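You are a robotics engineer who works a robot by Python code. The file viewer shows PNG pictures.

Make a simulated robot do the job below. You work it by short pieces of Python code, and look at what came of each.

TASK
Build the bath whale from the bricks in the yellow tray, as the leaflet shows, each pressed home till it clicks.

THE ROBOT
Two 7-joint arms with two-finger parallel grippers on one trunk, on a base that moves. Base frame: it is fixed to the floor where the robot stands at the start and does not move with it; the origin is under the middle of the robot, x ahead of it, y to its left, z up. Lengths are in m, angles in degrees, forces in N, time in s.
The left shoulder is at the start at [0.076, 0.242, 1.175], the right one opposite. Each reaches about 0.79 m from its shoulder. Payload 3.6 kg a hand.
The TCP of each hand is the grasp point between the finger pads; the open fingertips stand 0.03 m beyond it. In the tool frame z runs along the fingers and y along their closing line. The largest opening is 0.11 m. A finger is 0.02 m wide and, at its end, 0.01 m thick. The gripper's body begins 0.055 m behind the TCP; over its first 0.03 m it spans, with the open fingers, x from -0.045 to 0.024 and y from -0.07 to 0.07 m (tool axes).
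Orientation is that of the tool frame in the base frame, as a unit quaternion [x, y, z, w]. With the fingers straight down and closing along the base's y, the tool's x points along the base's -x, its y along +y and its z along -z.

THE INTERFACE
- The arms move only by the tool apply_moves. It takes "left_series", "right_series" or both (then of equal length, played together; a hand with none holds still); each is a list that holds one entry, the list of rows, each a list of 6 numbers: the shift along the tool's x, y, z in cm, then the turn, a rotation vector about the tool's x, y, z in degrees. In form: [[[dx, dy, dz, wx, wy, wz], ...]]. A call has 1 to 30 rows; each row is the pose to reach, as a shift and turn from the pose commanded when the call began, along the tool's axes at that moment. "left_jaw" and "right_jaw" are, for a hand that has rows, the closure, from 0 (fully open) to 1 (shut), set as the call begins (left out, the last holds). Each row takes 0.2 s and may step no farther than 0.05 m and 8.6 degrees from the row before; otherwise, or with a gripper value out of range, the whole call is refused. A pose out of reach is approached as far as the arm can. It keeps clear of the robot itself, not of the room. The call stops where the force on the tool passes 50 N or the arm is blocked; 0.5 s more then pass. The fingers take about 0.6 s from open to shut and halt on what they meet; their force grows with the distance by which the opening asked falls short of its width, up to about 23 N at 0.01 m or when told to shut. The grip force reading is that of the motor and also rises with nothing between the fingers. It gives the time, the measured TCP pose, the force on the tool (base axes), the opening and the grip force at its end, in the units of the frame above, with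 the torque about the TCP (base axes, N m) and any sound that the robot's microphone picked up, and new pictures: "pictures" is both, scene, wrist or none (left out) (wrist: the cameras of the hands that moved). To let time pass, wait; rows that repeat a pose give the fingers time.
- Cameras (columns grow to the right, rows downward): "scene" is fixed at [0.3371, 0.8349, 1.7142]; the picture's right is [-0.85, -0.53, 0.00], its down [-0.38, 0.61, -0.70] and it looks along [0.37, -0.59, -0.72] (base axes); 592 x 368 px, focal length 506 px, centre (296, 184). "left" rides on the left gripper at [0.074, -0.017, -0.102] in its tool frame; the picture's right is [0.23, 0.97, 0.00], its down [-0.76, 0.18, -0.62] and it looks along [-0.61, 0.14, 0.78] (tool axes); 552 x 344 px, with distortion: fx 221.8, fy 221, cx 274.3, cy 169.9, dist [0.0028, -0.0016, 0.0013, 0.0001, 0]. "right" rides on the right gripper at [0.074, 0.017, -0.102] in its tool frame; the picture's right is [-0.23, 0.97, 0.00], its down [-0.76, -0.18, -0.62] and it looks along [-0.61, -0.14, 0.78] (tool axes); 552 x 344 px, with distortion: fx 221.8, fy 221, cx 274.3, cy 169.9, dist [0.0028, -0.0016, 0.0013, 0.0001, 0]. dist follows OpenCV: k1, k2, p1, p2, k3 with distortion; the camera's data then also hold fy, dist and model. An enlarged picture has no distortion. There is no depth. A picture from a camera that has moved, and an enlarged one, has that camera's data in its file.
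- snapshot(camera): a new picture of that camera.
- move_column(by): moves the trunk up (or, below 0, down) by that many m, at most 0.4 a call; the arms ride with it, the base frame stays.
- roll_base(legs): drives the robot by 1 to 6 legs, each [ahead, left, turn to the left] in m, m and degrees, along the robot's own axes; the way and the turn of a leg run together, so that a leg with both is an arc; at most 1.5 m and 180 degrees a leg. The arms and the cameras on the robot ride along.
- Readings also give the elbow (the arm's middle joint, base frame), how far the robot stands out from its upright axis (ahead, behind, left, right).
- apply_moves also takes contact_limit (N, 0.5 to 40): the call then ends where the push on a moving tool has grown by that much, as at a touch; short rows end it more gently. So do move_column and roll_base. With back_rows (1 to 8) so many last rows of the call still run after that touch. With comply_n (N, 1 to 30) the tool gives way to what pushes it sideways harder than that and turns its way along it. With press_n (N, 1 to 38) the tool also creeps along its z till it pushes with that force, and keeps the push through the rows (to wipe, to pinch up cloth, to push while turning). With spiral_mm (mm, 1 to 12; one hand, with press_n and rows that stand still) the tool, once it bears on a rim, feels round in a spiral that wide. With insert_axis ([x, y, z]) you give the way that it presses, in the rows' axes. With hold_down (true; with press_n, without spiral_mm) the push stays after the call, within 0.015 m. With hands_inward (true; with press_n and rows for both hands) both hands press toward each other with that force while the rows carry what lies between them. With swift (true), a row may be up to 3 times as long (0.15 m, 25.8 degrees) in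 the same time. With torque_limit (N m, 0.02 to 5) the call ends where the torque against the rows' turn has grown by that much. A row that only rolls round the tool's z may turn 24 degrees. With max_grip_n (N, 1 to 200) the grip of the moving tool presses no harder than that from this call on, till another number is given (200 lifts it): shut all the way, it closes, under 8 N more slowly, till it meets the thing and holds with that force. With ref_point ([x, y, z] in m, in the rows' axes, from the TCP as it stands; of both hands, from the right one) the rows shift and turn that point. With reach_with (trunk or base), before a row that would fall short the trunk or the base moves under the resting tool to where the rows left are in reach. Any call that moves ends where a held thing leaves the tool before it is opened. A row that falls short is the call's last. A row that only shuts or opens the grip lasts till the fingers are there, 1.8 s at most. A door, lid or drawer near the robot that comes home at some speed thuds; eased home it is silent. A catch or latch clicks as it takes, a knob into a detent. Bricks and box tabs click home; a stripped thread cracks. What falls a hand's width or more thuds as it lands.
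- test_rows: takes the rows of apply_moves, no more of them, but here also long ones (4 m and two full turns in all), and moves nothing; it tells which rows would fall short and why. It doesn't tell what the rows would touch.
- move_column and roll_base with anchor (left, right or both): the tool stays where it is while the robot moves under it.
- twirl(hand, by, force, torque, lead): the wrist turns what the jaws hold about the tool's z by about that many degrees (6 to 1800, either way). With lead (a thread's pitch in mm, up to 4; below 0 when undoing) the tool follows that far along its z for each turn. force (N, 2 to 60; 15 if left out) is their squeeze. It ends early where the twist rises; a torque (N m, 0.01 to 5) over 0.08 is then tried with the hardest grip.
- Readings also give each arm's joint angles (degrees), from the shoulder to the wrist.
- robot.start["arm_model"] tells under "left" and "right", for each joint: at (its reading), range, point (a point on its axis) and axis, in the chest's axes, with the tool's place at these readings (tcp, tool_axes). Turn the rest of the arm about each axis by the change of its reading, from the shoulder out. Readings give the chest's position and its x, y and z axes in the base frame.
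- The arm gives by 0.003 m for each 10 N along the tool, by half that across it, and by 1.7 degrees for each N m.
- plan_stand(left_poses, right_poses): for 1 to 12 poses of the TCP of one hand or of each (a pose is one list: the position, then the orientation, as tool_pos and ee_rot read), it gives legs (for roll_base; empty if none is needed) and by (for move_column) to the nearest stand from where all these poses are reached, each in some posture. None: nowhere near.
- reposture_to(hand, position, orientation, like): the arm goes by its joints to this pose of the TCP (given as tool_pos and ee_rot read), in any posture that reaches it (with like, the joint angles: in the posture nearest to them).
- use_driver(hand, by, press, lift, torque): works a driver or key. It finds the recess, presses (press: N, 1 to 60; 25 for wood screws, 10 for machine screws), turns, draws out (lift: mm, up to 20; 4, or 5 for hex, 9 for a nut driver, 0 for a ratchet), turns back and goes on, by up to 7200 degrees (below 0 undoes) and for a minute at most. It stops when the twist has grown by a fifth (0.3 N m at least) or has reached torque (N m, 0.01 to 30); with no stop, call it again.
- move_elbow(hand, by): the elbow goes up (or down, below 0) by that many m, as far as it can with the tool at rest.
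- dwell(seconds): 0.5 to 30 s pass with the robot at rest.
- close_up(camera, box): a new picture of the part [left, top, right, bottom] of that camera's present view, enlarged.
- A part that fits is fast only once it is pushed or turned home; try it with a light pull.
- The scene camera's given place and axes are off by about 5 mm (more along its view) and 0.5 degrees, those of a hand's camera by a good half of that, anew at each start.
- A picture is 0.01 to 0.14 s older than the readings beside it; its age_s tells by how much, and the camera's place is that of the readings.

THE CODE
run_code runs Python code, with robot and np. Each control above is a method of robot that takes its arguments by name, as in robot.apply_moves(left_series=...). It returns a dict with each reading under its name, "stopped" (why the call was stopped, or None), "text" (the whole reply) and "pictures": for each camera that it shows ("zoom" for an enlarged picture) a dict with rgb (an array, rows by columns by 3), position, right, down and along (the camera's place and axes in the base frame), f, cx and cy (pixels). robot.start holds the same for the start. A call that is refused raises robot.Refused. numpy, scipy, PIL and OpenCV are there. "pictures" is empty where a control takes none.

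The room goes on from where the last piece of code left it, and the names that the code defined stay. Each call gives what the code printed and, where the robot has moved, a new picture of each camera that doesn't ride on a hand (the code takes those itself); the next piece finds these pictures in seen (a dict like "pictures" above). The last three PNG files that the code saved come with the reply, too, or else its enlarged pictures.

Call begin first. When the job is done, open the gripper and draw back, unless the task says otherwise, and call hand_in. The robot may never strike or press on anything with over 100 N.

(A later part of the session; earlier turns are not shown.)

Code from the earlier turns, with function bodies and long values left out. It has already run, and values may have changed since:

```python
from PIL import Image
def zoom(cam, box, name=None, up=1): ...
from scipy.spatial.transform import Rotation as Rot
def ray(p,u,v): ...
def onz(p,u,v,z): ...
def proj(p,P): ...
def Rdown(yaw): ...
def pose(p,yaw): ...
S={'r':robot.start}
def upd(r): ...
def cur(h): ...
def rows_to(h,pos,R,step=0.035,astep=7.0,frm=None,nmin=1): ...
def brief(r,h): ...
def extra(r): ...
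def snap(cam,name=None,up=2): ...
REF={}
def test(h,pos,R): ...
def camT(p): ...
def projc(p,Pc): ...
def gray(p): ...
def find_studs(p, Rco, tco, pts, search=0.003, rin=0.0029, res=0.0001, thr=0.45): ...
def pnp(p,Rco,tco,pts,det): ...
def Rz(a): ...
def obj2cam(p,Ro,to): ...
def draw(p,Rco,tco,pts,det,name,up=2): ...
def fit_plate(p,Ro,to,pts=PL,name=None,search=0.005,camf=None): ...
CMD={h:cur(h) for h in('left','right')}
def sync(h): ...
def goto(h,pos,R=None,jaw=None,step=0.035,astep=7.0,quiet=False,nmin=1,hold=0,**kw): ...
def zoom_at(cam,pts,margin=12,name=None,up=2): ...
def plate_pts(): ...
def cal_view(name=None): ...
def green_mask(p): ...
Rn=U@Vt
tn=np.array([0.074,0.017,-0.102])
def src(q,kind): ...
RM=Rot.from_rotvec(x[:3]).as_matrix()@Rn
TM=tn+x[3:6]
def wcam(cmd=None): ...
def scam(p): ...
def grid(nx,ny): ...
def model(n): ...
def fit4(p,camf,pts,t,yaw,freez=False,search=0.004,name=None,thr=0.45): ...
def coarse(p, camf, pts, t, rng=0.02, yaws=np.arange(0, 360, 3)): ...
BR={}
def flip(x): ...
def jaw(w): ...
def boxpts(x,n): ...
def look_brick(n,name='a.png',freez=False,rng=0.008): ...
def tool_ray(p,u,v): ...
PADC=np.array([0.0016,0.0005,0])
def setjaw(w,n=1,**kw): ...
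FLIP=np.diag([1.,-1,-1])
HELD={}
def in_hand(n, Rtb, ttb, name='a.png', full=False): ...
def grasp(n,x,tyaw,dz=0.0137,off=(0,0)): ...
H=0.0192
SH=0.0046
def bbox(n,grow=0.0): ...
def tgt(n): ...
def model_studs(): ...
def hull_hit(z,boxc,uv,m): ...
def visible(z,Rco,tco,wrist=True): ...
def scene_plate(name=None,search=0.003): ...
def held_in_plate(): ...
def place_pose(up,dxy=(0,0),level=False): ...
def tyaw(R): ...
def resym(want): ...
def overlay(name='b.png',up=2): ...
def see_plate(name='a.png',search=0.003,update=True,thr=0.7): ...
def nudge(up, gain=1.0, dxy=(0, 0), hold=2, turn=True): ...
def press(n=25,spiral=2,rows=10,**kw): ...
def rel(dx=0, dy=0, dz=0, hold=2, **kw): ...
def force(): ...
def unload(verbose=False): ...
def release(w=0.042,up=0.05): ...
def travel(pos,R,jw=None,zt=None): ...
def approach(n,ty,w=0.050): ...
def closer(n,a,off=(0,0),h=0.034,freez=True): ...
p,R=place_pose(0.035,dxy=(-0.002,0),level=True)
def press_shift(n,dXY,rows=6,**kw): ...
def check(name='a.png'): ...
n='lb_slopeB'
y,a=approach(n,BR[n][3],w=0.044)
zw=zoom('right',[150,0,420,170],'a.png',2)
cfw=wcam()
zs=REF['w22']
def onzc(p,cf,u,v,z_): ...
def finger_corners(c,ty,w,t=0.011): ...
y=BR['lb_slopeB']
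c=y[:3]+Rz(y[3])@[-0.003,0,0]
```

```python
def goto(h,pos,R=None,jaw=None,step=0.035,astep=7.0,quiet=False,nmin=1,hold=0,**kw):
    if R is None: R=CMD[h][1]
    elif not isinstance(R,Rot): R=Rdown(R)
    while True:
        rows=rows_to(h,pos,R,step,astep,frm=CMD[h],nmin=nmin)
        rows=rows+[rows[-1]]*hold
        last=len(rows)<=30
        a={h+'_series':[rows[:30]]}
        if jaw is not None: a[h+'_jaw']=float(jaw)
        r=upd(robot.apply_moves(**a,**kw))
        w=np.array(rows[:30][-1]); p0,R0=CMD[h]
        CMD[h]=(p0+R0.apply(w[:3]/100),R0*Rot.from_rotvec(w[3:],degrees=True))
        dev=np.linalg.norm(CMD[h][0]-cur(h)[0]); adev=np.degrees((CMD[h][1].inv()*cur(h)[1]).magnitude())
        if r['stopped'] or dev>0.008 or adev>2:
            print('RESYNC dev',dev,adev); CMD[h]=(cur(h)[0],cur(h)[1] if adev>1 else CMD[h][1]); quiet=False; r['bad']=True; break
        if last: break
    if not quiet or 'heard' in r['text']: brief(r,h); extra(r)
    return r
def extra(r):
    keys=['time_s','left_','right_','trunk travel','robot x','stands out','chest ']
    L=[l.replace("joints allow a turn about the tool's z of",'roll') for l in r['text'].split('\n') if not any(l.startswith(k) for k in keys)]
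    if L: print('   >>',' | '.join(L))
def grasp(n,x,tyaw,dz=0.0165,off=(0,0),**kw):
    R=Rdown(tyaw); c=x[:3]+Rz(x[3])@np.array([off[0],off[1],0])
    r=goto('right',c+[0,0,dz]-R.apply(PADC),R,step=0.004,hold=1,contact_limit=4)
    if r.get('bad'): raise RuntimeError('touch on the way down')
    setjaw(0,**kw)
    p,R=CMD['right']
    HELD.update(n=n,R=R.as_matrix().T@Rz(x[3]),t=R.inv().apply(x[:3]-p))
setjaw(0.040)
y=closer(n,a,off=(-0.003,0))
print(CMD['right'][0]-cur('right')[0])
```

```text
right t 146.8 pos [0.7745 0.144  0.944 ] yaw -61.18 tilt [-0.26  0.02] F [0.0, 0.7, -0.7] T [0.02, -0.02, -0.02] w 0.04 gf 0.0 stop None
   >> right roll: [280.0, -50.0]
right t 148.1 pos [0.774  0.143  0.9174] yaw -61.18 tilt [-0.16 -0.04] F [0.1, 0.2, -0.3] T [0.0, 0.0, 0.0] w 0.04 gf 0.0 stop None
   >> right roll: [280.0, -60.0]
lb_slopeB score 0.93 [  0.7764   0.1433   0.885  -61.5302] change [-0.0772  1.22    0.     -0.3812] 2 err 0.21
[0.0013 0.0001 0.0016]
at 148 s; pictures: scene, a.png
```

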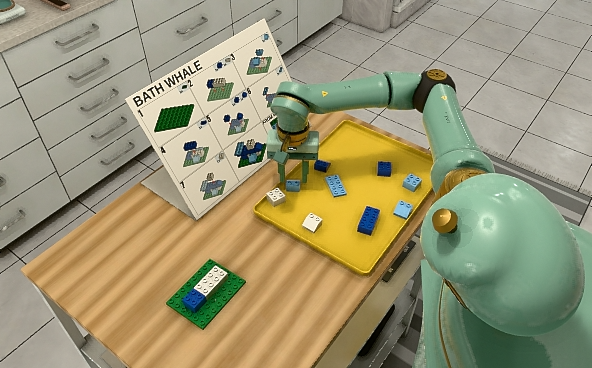

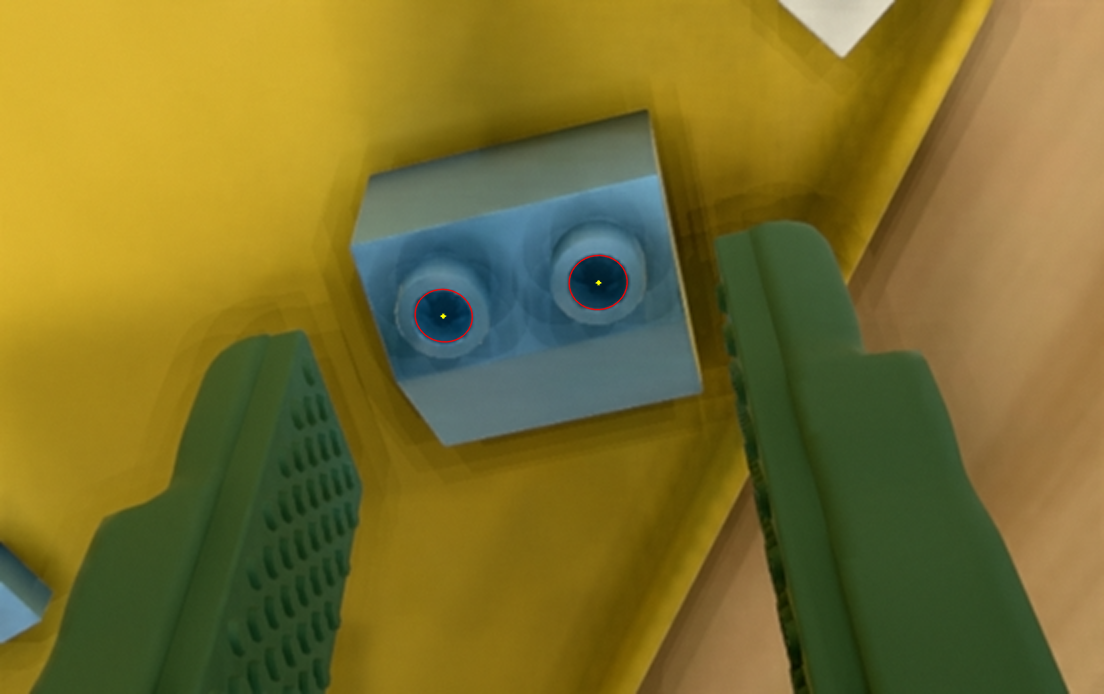

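```python
y=look_brick(n,freez=True,rng=0.003,name=None); 
if abs(y[2]-0.886)>0.002: raise RuntimeError('z')
grasp(n,y,y[3],off=(-0.003,0),dz=0.016)
def in_hand(n,Rtb,ttb,name='a.png',freez=True,search=0.003):
    pts=model(n)
    p,R=CMD['right']
    z=zoom_at('right',R.apply(bbox(n)@Rtb.T+ttb)+p,margin=14)
    cf=(FLIP@RM,FLIP@TM); Rb=FLIP@Rtb; yaw=np.degrees(np.arctan2(Rb[1,0],Rb[0,0]))
    y,det,e=fit4(z,cf,pts,FLIP@ttb,yaw,freez=freez,search=search,name=name)
    HELD.update(n=n,R=FLIP@Rz(y[3]),t=FLIP@y[:3],z=z,det=det)
    print('in hand',n,HELD['t']*1000,'yaw %.2f'%y[3],len(det),'err %.2f'%e.max())
    if len(det)>=4:
        Rco,tco,e=pnp(z,RM.T@HELD['R'],RM.T@(HELD['t']-TM),pts,det)
        print('   6dof',(TM+RM@tco)*1000,Rot.from_matrix(FLIP@RM@Rco).as_euler('ZYX',degrees=True),'err %.2f'%e.max())
in_hand(n,HELD['R'],HELD['t'],name=None)
goto('right',CMD['right'][0]+[0,0,0.04],step=0.012,hold=1,quiet=True)
in_hand(n,HELD['R'],HELD['t'],name=None)
p,R=place_pose(0.035,dxy=(0,0.002),level=True); print(p,tyaw(R)); print(test('right',p+[0,0,0.03],R))
```

```text
lb_slopeB score 0.94 [  0.7763   0.1436   0.8857 -61.5166] change [-0.0602  0.2939  0.6747  0.0136] 2 err 0.00
RESYNC dev 0.00522287801313514 0.33571644606891143
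right t 149.6 pos [0.7738 0.1443 0.9067] yaw -61.18 tilt [0. 0.] F [-0.9, 1.1, 2.2] T [0.03, 0.02, 0.02] w 0.0398 gf 0.0 stop stopped in row 5 (right hand): the force on the tool changed by as much as was asked; the commanded pose now lies on the row's line, as far along as the tool got
   >> right roll: [280.0, -60.0] | stopped in row 5 (right hand): the force on the tool changed by as much as was asked; the commanded pose now lies on the row's line, as far along as the tool got
Traceback (most recent call last):
  File "code50", line 4, in <module>
    grasp(n,y,y[3],off=(-0.003,0),dz=0.016)
    ~~~~~^^^^^^^^^^^^^^^^^^^^^^^^^^^^^^^^^^
  File "code49", line 27, in grasp
    if r.get('bad'): raise RuntimeError('touch on the way down')
                     ^^^^^^^^^^^^^^^^^^^^^^^^^^^^^^^^^^^^^^^^^^^
RuntimeError: touch on the way down
at 150 s; pictures: scene, 317_zoom.png
```

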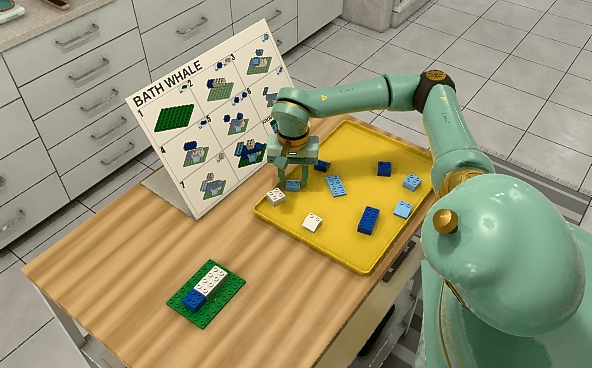

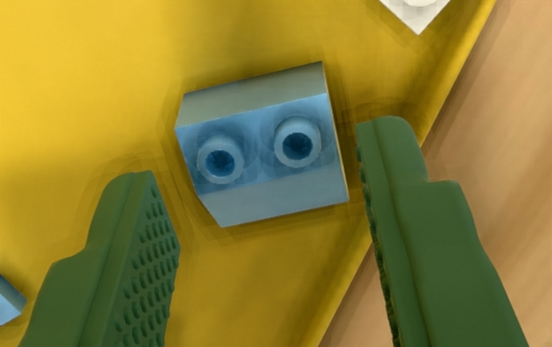

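```python
r=upd(robot.apply_moves(right_series=[[[0]*6]*8])); print({k:r[k] for k in r if 'force' in k or 'torque' in k})
y=look_brick(n,freez=True,rng=0.003,name='a.png')
zoom('scene',[255,160,325,205],'b.png',2)
snap('right','c.png')
```

```text
{'left_ft_force': [-0.9, -1.4, -0.1], 'left_mean force': [-0.06, -0.04, -0.1], 'left_ft_torque': [0.0, 0.02, 0.01], 'left_grip_force': 0.1, 'right_ft_force': [-0.2, 0.0, 1.3], 'right_mean force': [-0.61, 0.26, 1.14], 'right_ft_torque': [-0.02, 0.01, 0.0], 'right_grip_force': 0.0}
lb_slopeB score 0.91 [  0.7745   0.1435   0.8851 -61.3611] change [-1.8344  0.1586  0.0998  0.1692] 2 err 0.00
at 151 s; pictures: scene, a.png, b.png, c.png
```

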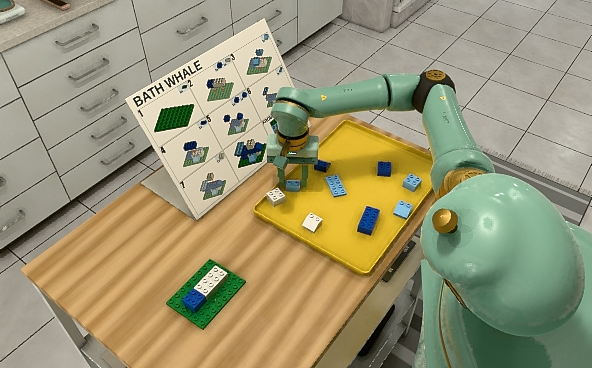

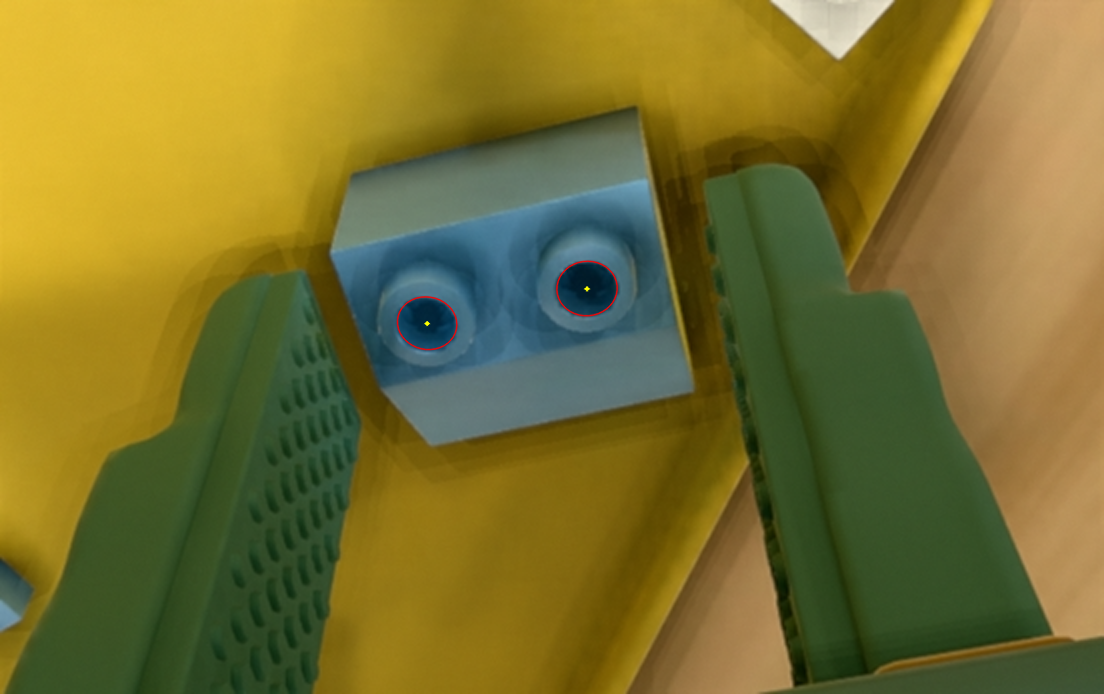

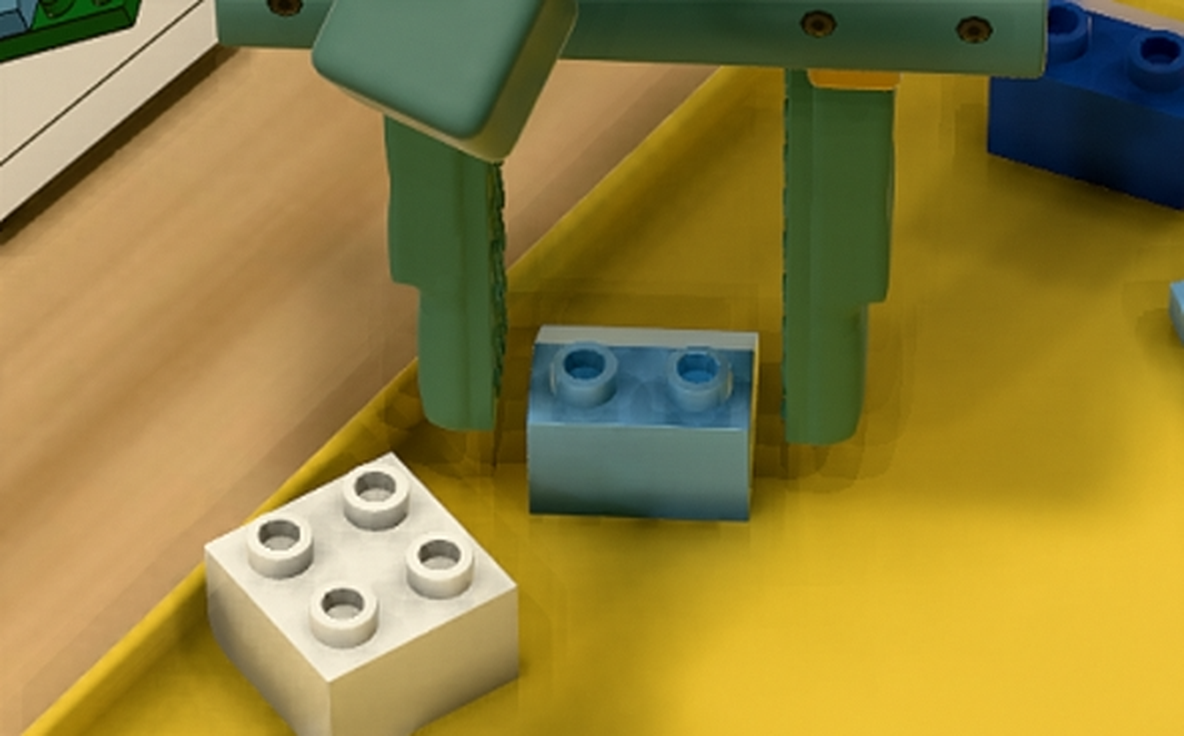

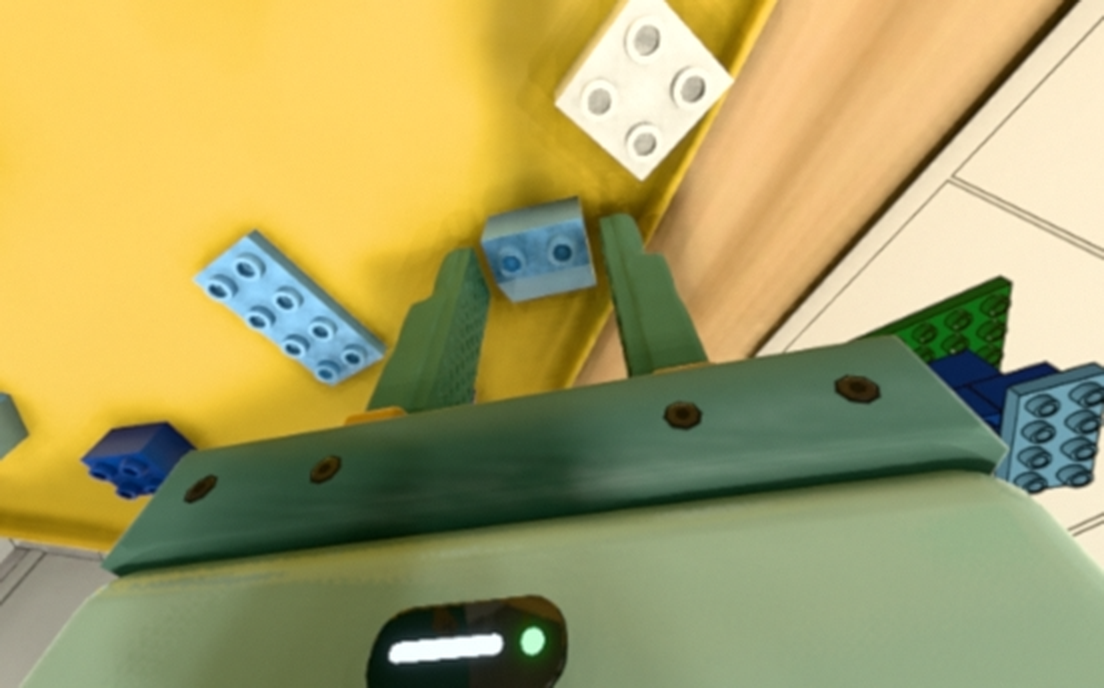

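```python
BR[n]=y
rel(dz=0.001)
setjaw(0)
p,R=CMD['right']; HELD.update(n=n,R=R.as_matrix().T@Rz(y[3]),t=R.inv().apply(y[:3]-p))
def in_hand(n,Rtb,ttb,name='a.png',freez=True,search=0.003):
    pts=model(n)
    p,R=CMD['right']
    z=zoom_at('right',R.apply(bbox(n)@Rtb.T+ttb)+p,margin=14)
    cf=(FLIP@RM,FLIP@TM); Rb=FLIP@Rtb; yaw=np.degrees(np.arctan2(Rb[1,0],Rb[0,0]))
    y,det,e=fit4(z,cf,pts,FLIP@ttb,yaw,freez=freez,search=search,name=name)
    HELD.update(n=n,R=FLIP@Rz(y[3]),t=FLIP@y[:3],z=z,det=det)
    print('in hand',n,HELD['t']*1000,'yaw %.2f'%y[3],len(det),'err %.2f'%e.max())
    if len(det)>=4:
        Rco,tco,e=pnp(z,RM.T@HELD['R'],RM.T@(HELD['t']-TM),pts,det)
        print('   6dof',(TM+RM@tco)*1000,Rot.from_matrix(FLIP@RM@Rco).as_euler('ZYX',degrees=True),'err %.2f'%e.max())
in_hand(n,HELD['R'],HELD['t'],name=None)
p0=CMD['right'][0].copy()
goto('right',p0+[0,0,0.005],step=0.005,quiet=True)
goto('right',p0+[-0.016,0.002,0.005],step=0.006,quiet=True)
goto('right',p0+[-0.016,0.002,-0.0005],step=0.002,contact_limit=3,hold=1)
setjaw(0.042)
BR[n][:2]+=[-0.016,0.002]; HELD['n']=None
y=look_brick(n,freez=True,rng=0.004,name='a.png'); BR[n]=y
```

```text
right t 152.7 pos [0.7755 0.1448 0.907 ] yaw -61.59 tilt [0. 0.] F [1.0, 0.3, 1.1] T [0.02, -0.03, 0.01] w 0.0306 gf 22.8 stop None
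   >> right roll: [280.0, -60.0]
in hand lb_slopeB [-0.989  -0.0578 23.222 ] yaw -181.26 2 err 0.00
right t 155.6 pos [0.7588 0.1471 0.9068] yaw -61.59 tilt [0. 0.] F [-0.6, 0.0, 1.4] T [-0.03, 0.04, -0.03] w 0.0306 gf 22.9 stop None
   >> right roll: [280.0, -60.0]
right t 156.2 pos [0.7591 0.1469 0.9064] yaw -61.59 tilt [0. 0.] F [0.6, 0.1, 0.3] T [-0.01, 0.01, -0.01] w 0.0417 gf 0.0 stop None
   >> right roll: [280.0, -60.0]
lb_slopeB score 0.95 [  0.7579   0.1463   0.8858 -62.0603] change [-0.6048  0.7949  0.6717 -0.6992] 2 err 0.00
at 156 s; pictures: scene, a.png
```

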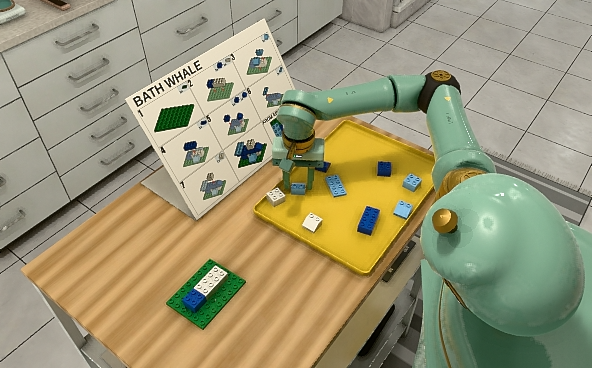

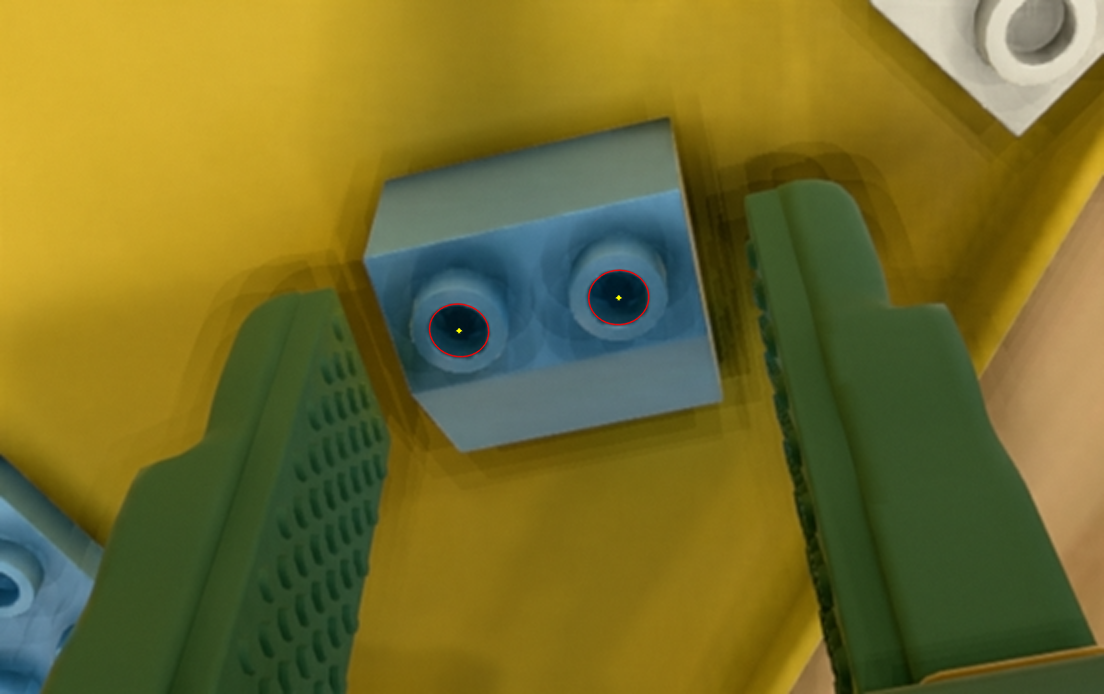

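```python
grasp(n,y,y[3],off=(-0.003,0),dz=0.016)
in_hand(n,HELD['R'],HELD['t'],name=None)
goto('right',CMD['right'][0]+[0,0,0.04],step=0.012,hold=1,quiet=True)
in_hand(n,HELD['R'],HELD['t'],name='a.png')
p,R=place_pose(0.035,dxy=(0,0.002),level=True); print(p,tyaw(R)); print(test('right',p+[0,0,0.03],R))
```

```text
right t 157.3 pos [0.7571 0.1466 0.9001] yaw -62.11 tilt [-0.45  0.14] F [0.7, -0.3, -0.2] T [0.0, 0.05, -0.04] w 0.0417 gf 0.0 stop None
   >> right roll: [280.0, -60.0]
right t 157.9 pos [0.7573 0.1467 0.9   ] yaw -62.16 tilt [-0.26  0.02] F [-0.3, -0.5, 0.7] T [0.06, -0.01, 0.01] w 0.0305 gf 23.2 stop None
   >> right roll: [280.0, -60.0]
in hand lb_slopeB [-1.0224  0.2985 15.7901] yaw 179.76 2 err 0.00
in hand lb_slopeB [-1.365   0.1649 16.406 ] yaw 179.68 2 err 0.00
[0.7989 0.4604 0.9395] -2.6328832189636877
every row is in reach
at 159 s; pictures: scene, a.png
```

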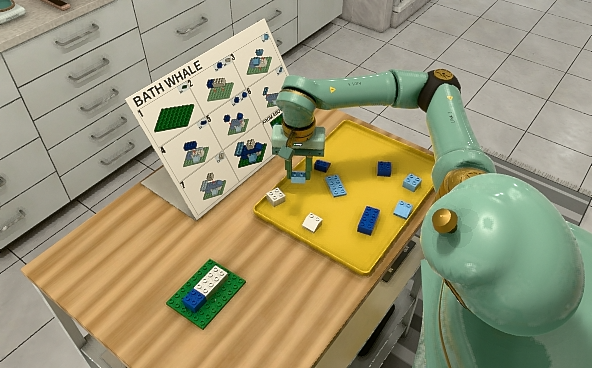

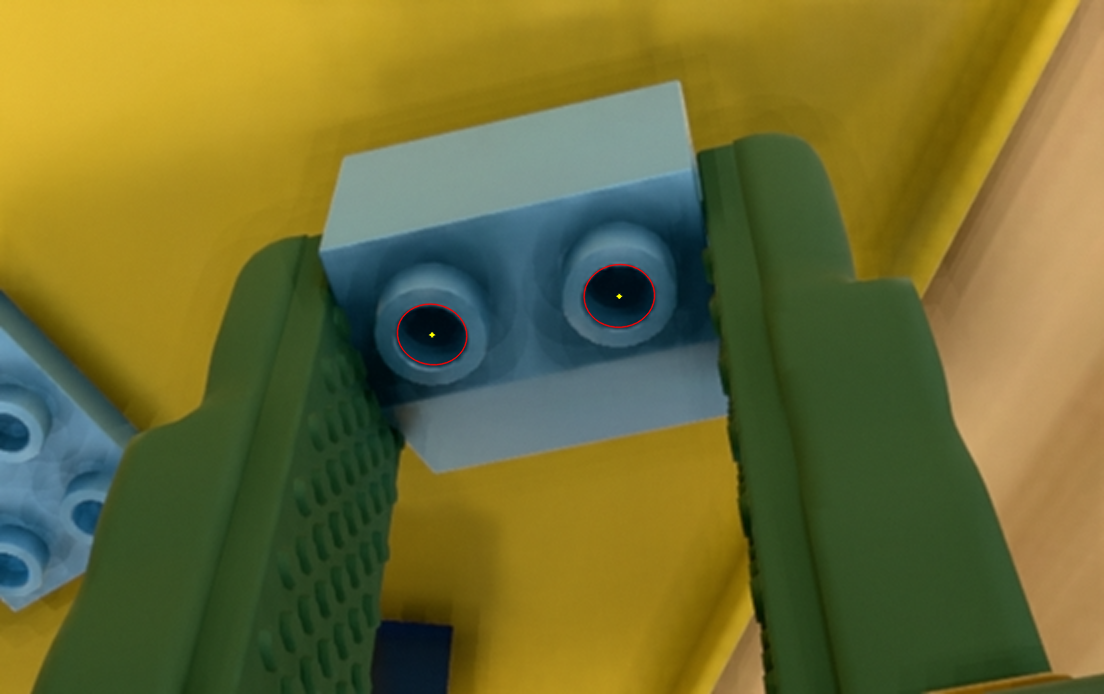

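```python
travel(p,R)
in_hand(n,HELD['R'],HELD['t'],name=None)
see_plate(search=0.004); held_in_plate(); overlay()
```

```text
right t 164.5 pos [0.7998 0.46   0.9374] yaw -2.86 tilt [-0.11  0.12] F [-0.5, 0.3, -0.6] T [0.01, -0.03, -0.02] w 0.0305 gf 22.5 stop None
   >> right roll: [330.0, -40.0]
in hand lb_slopeB [-1.3436  0.1789 16.1689] yaw 180.01 2 err 0.00
plate [  0.7643   0.4773   0.8693 -92.9407] 20 of 31 err 0.33 1.16
   held vs target (mm) [-1.0733  4.6884 34.8576] turn ZYX [0.3168 0.     0.    ]
at 165 s; pictures: scene, a.png, b.png
```

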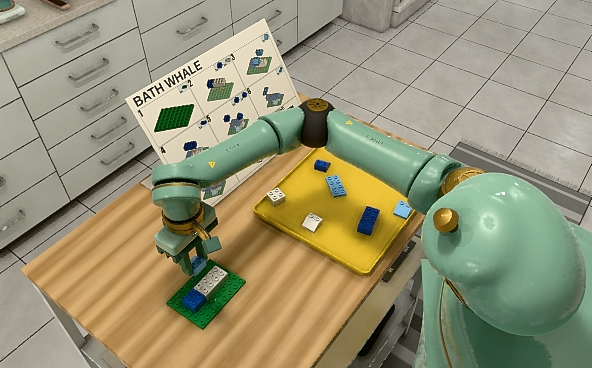

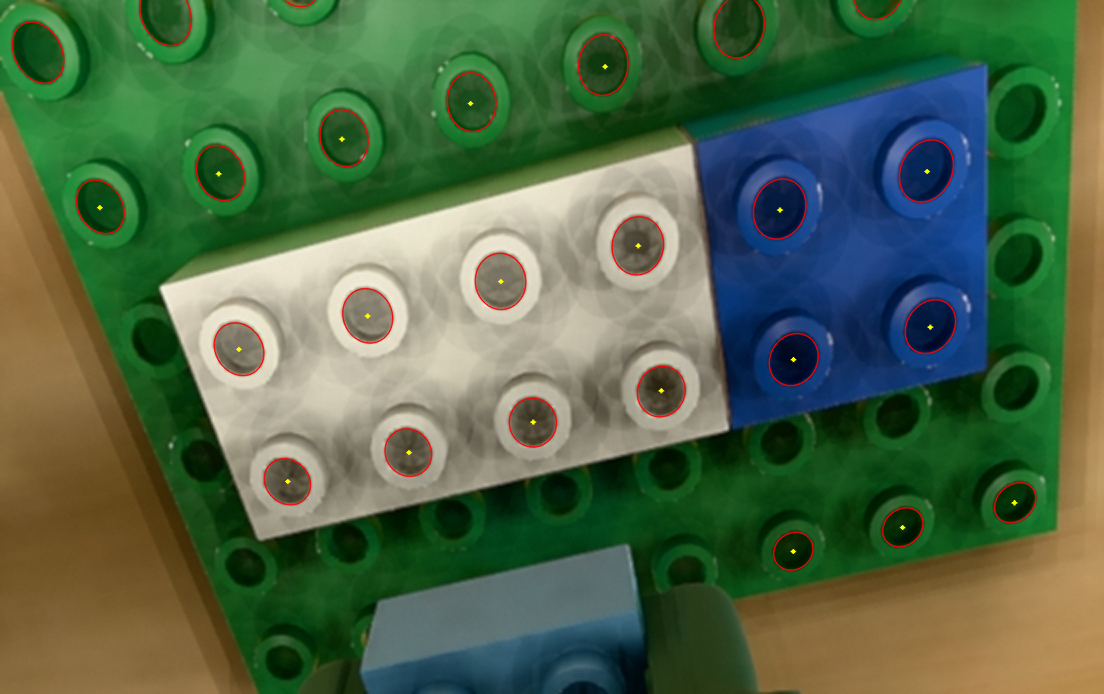

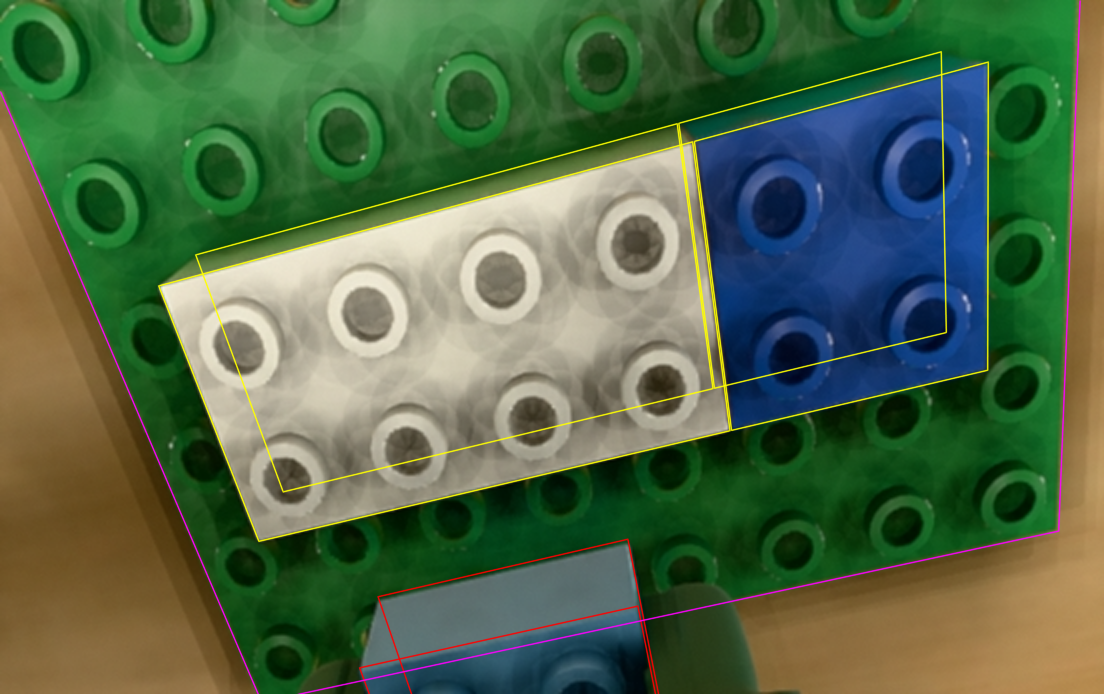

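```python
def held_in_plate(quiet=False):
    Rw,tw=S['plate']; p,R=CMD['right']; Rt=R.as_matrix(); n=HELD['n']
    Rb=Rw.T@Rt@HELD['R']; tb=Rw.T@(p+Rt@HELD['t']-tw); Rg,tg=tgt(n)
    h=0.0064 if 'plate' in n else H
    foot=tb+Rb@[0,0,-SH-h]-(tg+[0,0,-SH-h]); a=Rot.from_matrix(Rb@Rg.T).as_euler('ZYX',degrees=True)
    if not quiet: print('   held vs target (mm)',foot*1000,'turn %.2f'%a[0],'F',S['r']['right_ft_force'])
    return foot*1000,a[0]
def lower(gap=(0,0),hs=(0.024,0.010)):
    for h_ in hs:
        r=nudge(h_,dxy=gap); see_plate(name=None); held_in_plate()
        if r.get('bad') or r['right_ft_force'][2]>4: raise RuntimeError('touch')
def align(bias=(0,0),tol=0.33,tries=6,up=0.0055):
    for k in range(tries):
        r=nudge(up,dxy=bias,gain=0.8 if k else 0.9); see_plate(name=None); e,a=held_in_plate()
        if np.abs(e[:2]-np.array(bias)*1000).max()<tol and abs(a)<0.4: return True
    return False
def setdown(f=8):
    press(f,0,rows=6); see_plate(); return held_in_plate()
lower((0,0.0025))
align((0,-0.0001))
e,a_=setdown()
```

```text
plate [  0.7643   0.4777   0.8694 -93.2553] 19 of 30 err 0.33 1.31
   held vs target (mm) [ 0.2265  2.693  23.8742] turn 0.31 F [0.5, -0.6, 0.0]
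plate [  0.7641   0.4769   0.8689 -93.0967] 21 of 30 err 0.50 1.56
   held vs target (mm) [-0.7453  2.5155 10.5078] turn -0.16 F [0.6, 0.8, 0.0]
plate [  0.764    0.4772   0.8688 -92.941 ] 19 of 28 err 0.55 1.62
   held vs target (mm) [0.32   0.2344 5.6178] turn -0.16 F [-0.7, 0.0, -0.2]
plate [  0.7639   0.4766   0.8683 -92.7753] 20 of 28 err 0.56 1.56
   held vs target (mm) [-0.4042  0.023   6.0013] turn -0.17 F [0.5, 0.3, -1.0]
plate [  0.7641   0.4768   0.8685 -93.1446] 19 of 28 err 0.38 1.18
   held vs target (mm) [-0.1155 -0.1051  5.2968] turn 0.37 F [-0.5, 0.5, -0.9]
right t 170.3 pos [0.7945 0.4595 0.9056] yaw -2.86 tilt [-0.12 -0.11] F [-0.4, -1.6, 8.1] T [-0.04, -0.01, -0.01] w 0.0305 gf 22.9 stop None
   >> right roll: [330.0, -40.0]
plate [  0.7645   0.4773   0.8685 -92.9189] 19 of 28 err 0.37 1.18
   held vs target (mm) [0.0738 0.1937 1.7553] turn 0.14 F [-0.4, -1.6, 8.1]
at 170 s; pictures: scene, a.png
```

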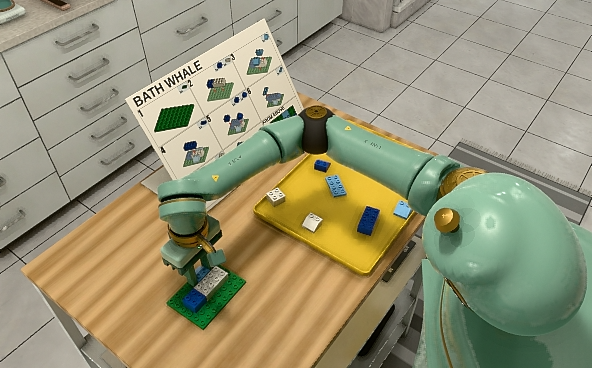

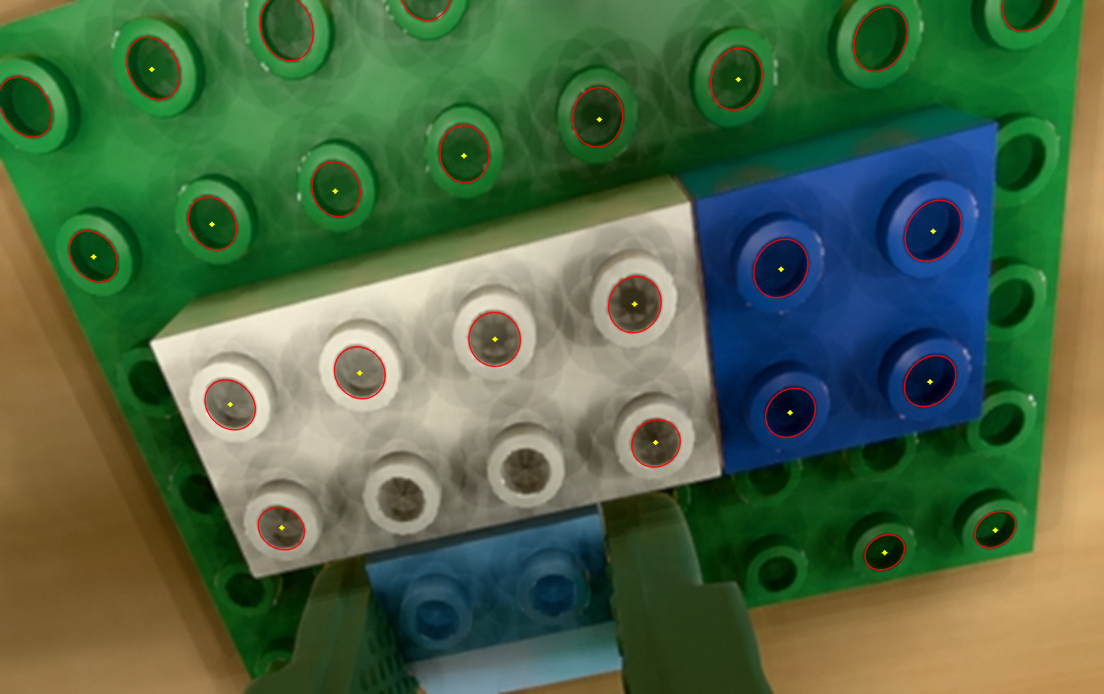

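```python
r=press(24,0,rows=8); check()
```

```text
right t 172.1 pos [0.7953 0.4595 0.9041] yaw -2.86 tilt [-0.12 -0.11] F [0.4, -4.3, 24.2] T [-0.16, 0.12, 0.01] w 0.0305 gf 23.1 stop None
   >> right roll: [320.0, -40.0] | heard: click
in hand lb_slopeB [-1.4046  0.1032 16.2137] yaw -179.95 2 err 0.00
plate [  0.7653   0.4773   0.8698 -92.911 ] 19 of 28 err 0.38 1.20
   held vs target (mm) [ 0.1421  0.2656 -1.1095] turn 0.18 F [0.4, -4.3, 24.2]
at 172 s; pictures: scene, a.png
```

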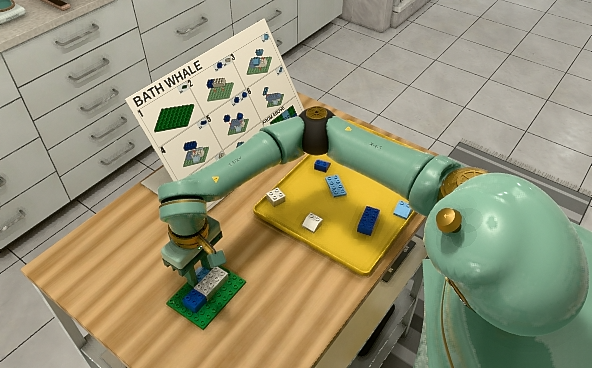

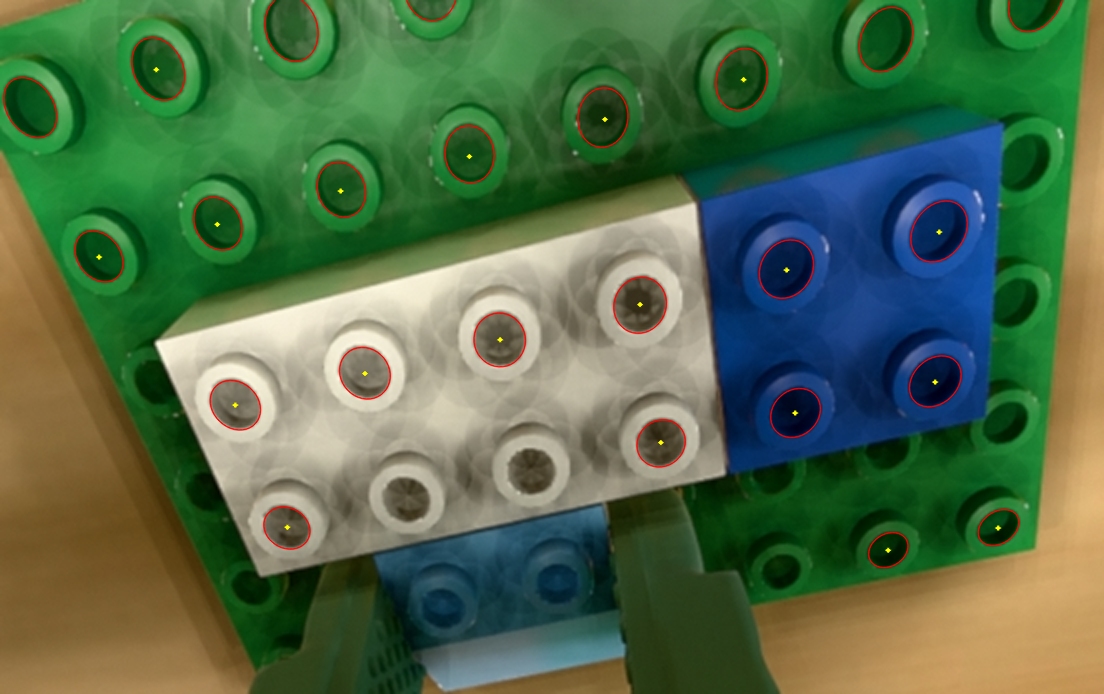

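```python
release()
see_plate(); 
goto('right',CMD['right'][0]*[1,1,0]+[0,0,1.0],quiet=True)
n='lb_slopeA'; print(BR[n])
goto('right',[0.70,0.25,1.0],-88.8)
for z_ in(1.0,0.95,0.90): print(test('right',[0.5234,0.0836,z_],-88.8))
print(S['r']['text'])
```

```text
unloaded [-0.3 -0.1  2.5]
right t 174.8 pos [0.7942 0.4592 0.9011] yaw -2.75 tilt [-0.   -0.11] F [0.3, 0.3, 0.1] T [0.01, -0.01, 0.01] w 0.0417 gf 0.1 stop None
   >> right roll: [330.0, -40.0]
right t 176.2 pos [0.7941 0.4579 0.9521] yaw -2.86 tilt [ 0.11 -0.  ] F [0.1, -0.1, -0.1] T [-0.01, -0.02, 0.02] w 0.0417 gf 0.1 stop None
   >> right roll: [330.0, -40.0]
plate [  0.7658   0.4778   0.8713 -92.8705] 24 of 32 err 0.32 1.07
[ 0.5234  0.0836  0.885  91.2107]
right t 180.3 pos [0.6997 0.2509 0.9953] yaw -88.95 tilt [-0.41  0.24] F [-0.7, -0.7, -0.1] T [0.01, -0.01, 0.05] w 0.0417 gf 0.0 stop None
   >> right roll: [240.0, -110.0]
right hand would fall short: row 3, 4, 5 (row 3: joint 4 at its end (1 is at the shoulder); short by 0.033 m and 0.0 degrees; the last pose is in reach with the trunk moved by -0.1 m; with reach_with the robot looks for a place from which the rows are in reach)
right hand would fall short: row 3, 4, 5 (row 3: joint 4 at its end (1 is at the shoulder); short by 0.047 m and 0.0 degrees; the last pose is in reach with the trunk moved by -0.15 m; with reach_with the robot looks for a place from which the rows are in reach)
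right hand would fall short: row 3, 4, 5, 6 (row 3: joint 4 at its end (1 is at the shoulder); short by 0.032 m and 0.0 degrees; the last pose is in reach with the trunk moved by -0.15 m; with reach_with the robot looks for a place from which the rows are in reach)
time_s: 180.3
left_tool_pos: [0.3948, 0.8206, 1.066]
left_ee_rot: [-0.212, 0.977, 0.004, 0.002]
left_ft_force: [1.1, -0.7, 0.5]
left_ft_torque: [-0.02, 0.0, -0.01]
left_grip_width: 0.1099
left_grip_force: 0.0
left_joint angles: [162.7, 67.3, -124.6, 132.4, 157.9, -114.5, 96.7]
left_elbow: [0.1669, 0.9724, 1.2146]
right_tool_pos: [0.6997, 0.2509, 0.9953]
right_ee_rot: [0.701, 0.714, -0.001, -0.004]
right_ft_force: [-0.7, -0.7, -0.1]
right_ft_torque: [0.01, -0.01, 0.05]
right_grip_width: 0.0417
right_grip_force: 0.0
right_joint angles: [106.7, 80.0, -79.0, 125.8, -125.2, 127.7, -65.0]
right_elbow: [0.6059, 0.0006, 1.1143]
right joints allow a turn about the tool's z of: [240.0, -110.0]
trunk travel left (down, up): [-0.221, 0.542]
robot x, y, heading: [0.2117, 0.4238, 24.5]
stands out: [0.442, 0.318, 0.592, 0.611]
chest position: [0.266, 0.4439, 1.1119]
chest axes: [[0.8888, 0.4081, -0.2085], [-0.4173, 0.9088, 0.0], [0.1895, 0.087, 0.978]]
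at 180 s; pictures: scene, a.png
```

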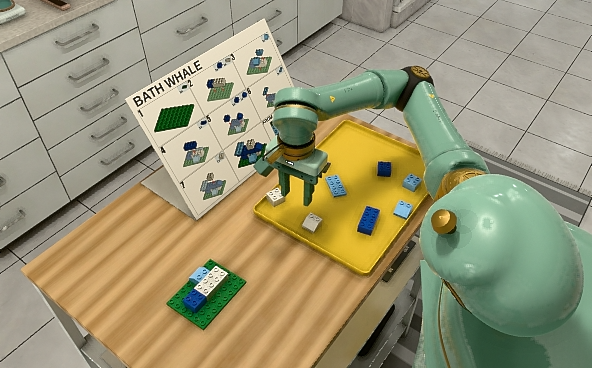

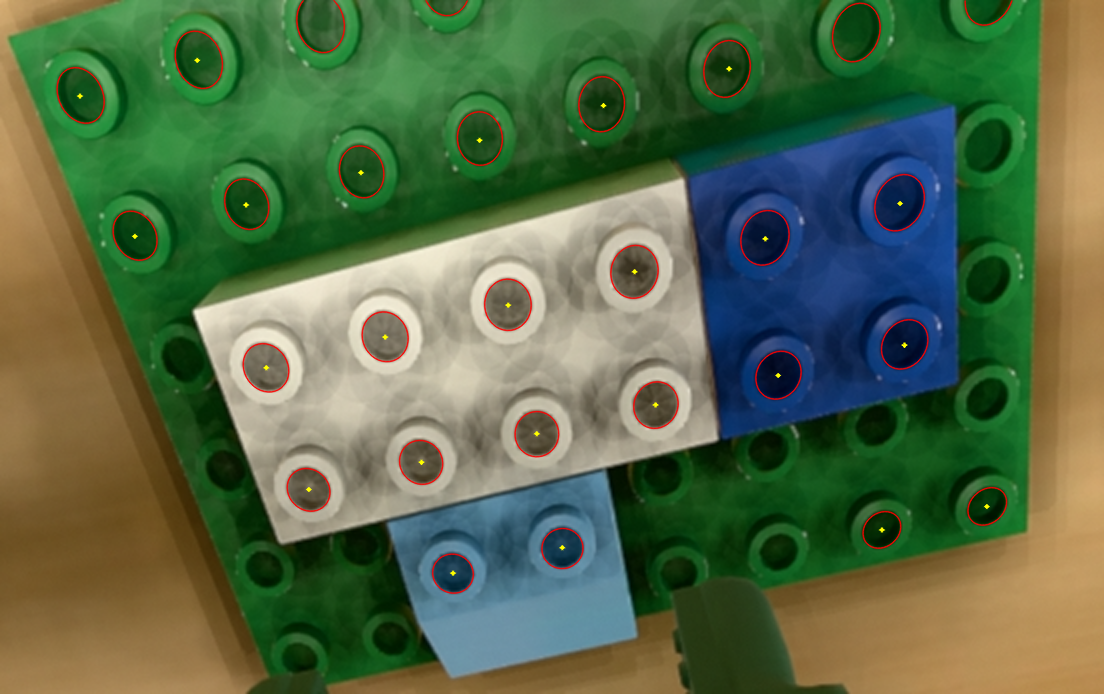

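```python
r=upd(robot.roll_base(legs=[[-0.056,0.058,0]])); print(r['robot x, y, heading'],r['stopped'])
def resync_cam():
    # take the tool's pose from a still move's readings, averaged with the camera's
    r=upd(robot.apply_moves(right_series=[[[0]*6]*2])); p=snap('right'); Rc,tc=camT(p); Rt=Rc@Rn.T
    p1,R1=cur('right'); CMD['right']=((p1+tc-Rt@tn)/2,Rot.concatenate([R1,Rot.from_matrix(Rt)]).mean()); brief(r,'right')
resync_cam(); sync('left')
for z_ in(1.0,0.95,0.90): print(test('right',[0.5234,0.0836,z_],-88.8))
for pos,yw in [([0.77,0.53,0.92],-93),([0.77,0.53,1.02],-93),([0.77,0.53,0.95],-3),([0.75,0.05,0.9],-82),([0.786,0.2,0.9],-113)]: print(test('right',pos,yw))
```

```text
[0.1419, 0.4475, 24.6] None
right t 183.1 pos [0.6243 0.2786 0.9943] yaw -88.95 tilt [-0.24  0.08] F [0.7, -0.3, 0.1] T [-0.02, 0.01, -0.05] w 0.0417 gf 0.1 stop None
every row is in reach
every row is in reach
every row is in reach
every row is in reach
every row is in reach
every row is in reach
every row is in reach
every row is in reach
at 183 s; pictures: scene
```

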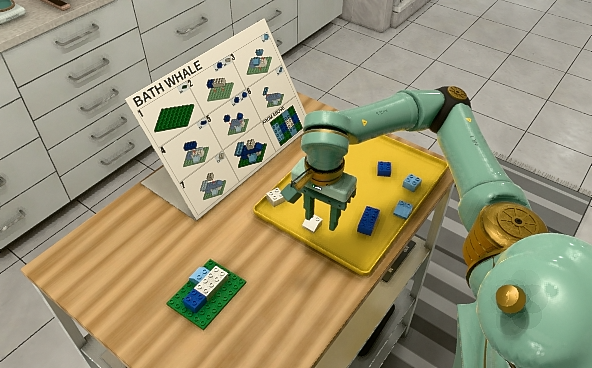

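```python
n='lb_slopeA'
y,a=approach(n,BR[n][3]-180,w=0.042)
y=closer(n,a,off=(-0.004,0),h=0.036)
y=look_brick(n,freez=True,rng=0.003); BR[n]=y
print(CMD['right'][0]-cur('right')[0])
```

```text
right t 187.8 pos [0.5214 0.0847 0.9446] yaw -88.87 tilt [-0.32 -0.  ] F [-0.7, 1.2, 0.4] T [0.02, -0.01, 0.0] w 0.0417 gf 0.0 stop None
   >> right roll: [300.0, -80.0]
lb_slopeA score 0.97 [ 0.5255  0.0844  0.885  90.9411] change [ 2.0906  0.7921  0.     -0.2696] 2 err 0.03
right t 188.9 pos [0.5237 0.0786 0.9199] yaw -88.87 tilt [-0.16 -0.  ] F [0.3, -0.7, -1.2] T [-0.03, -0.01, -0.01] w 0.0417 gf 0.1 stop None
   >> right roll: [300.0, -80.0]
lb_slopeA score 0.95 [ 0.5246  0.0842  0.885  90.5606] change [-0.9186 -0.1959  0.     -0.3805] 2 err 0.03
lb_slopeA score 0.95 [ 0.5246  0.0842  0.885  90.6247] change [-0.0056  0.0137  0.0275  0.0641] 2 err 0.00
[0.0014 0.0001 0.0011]
at 189 s; pictures: scene, b.png, a.png
```

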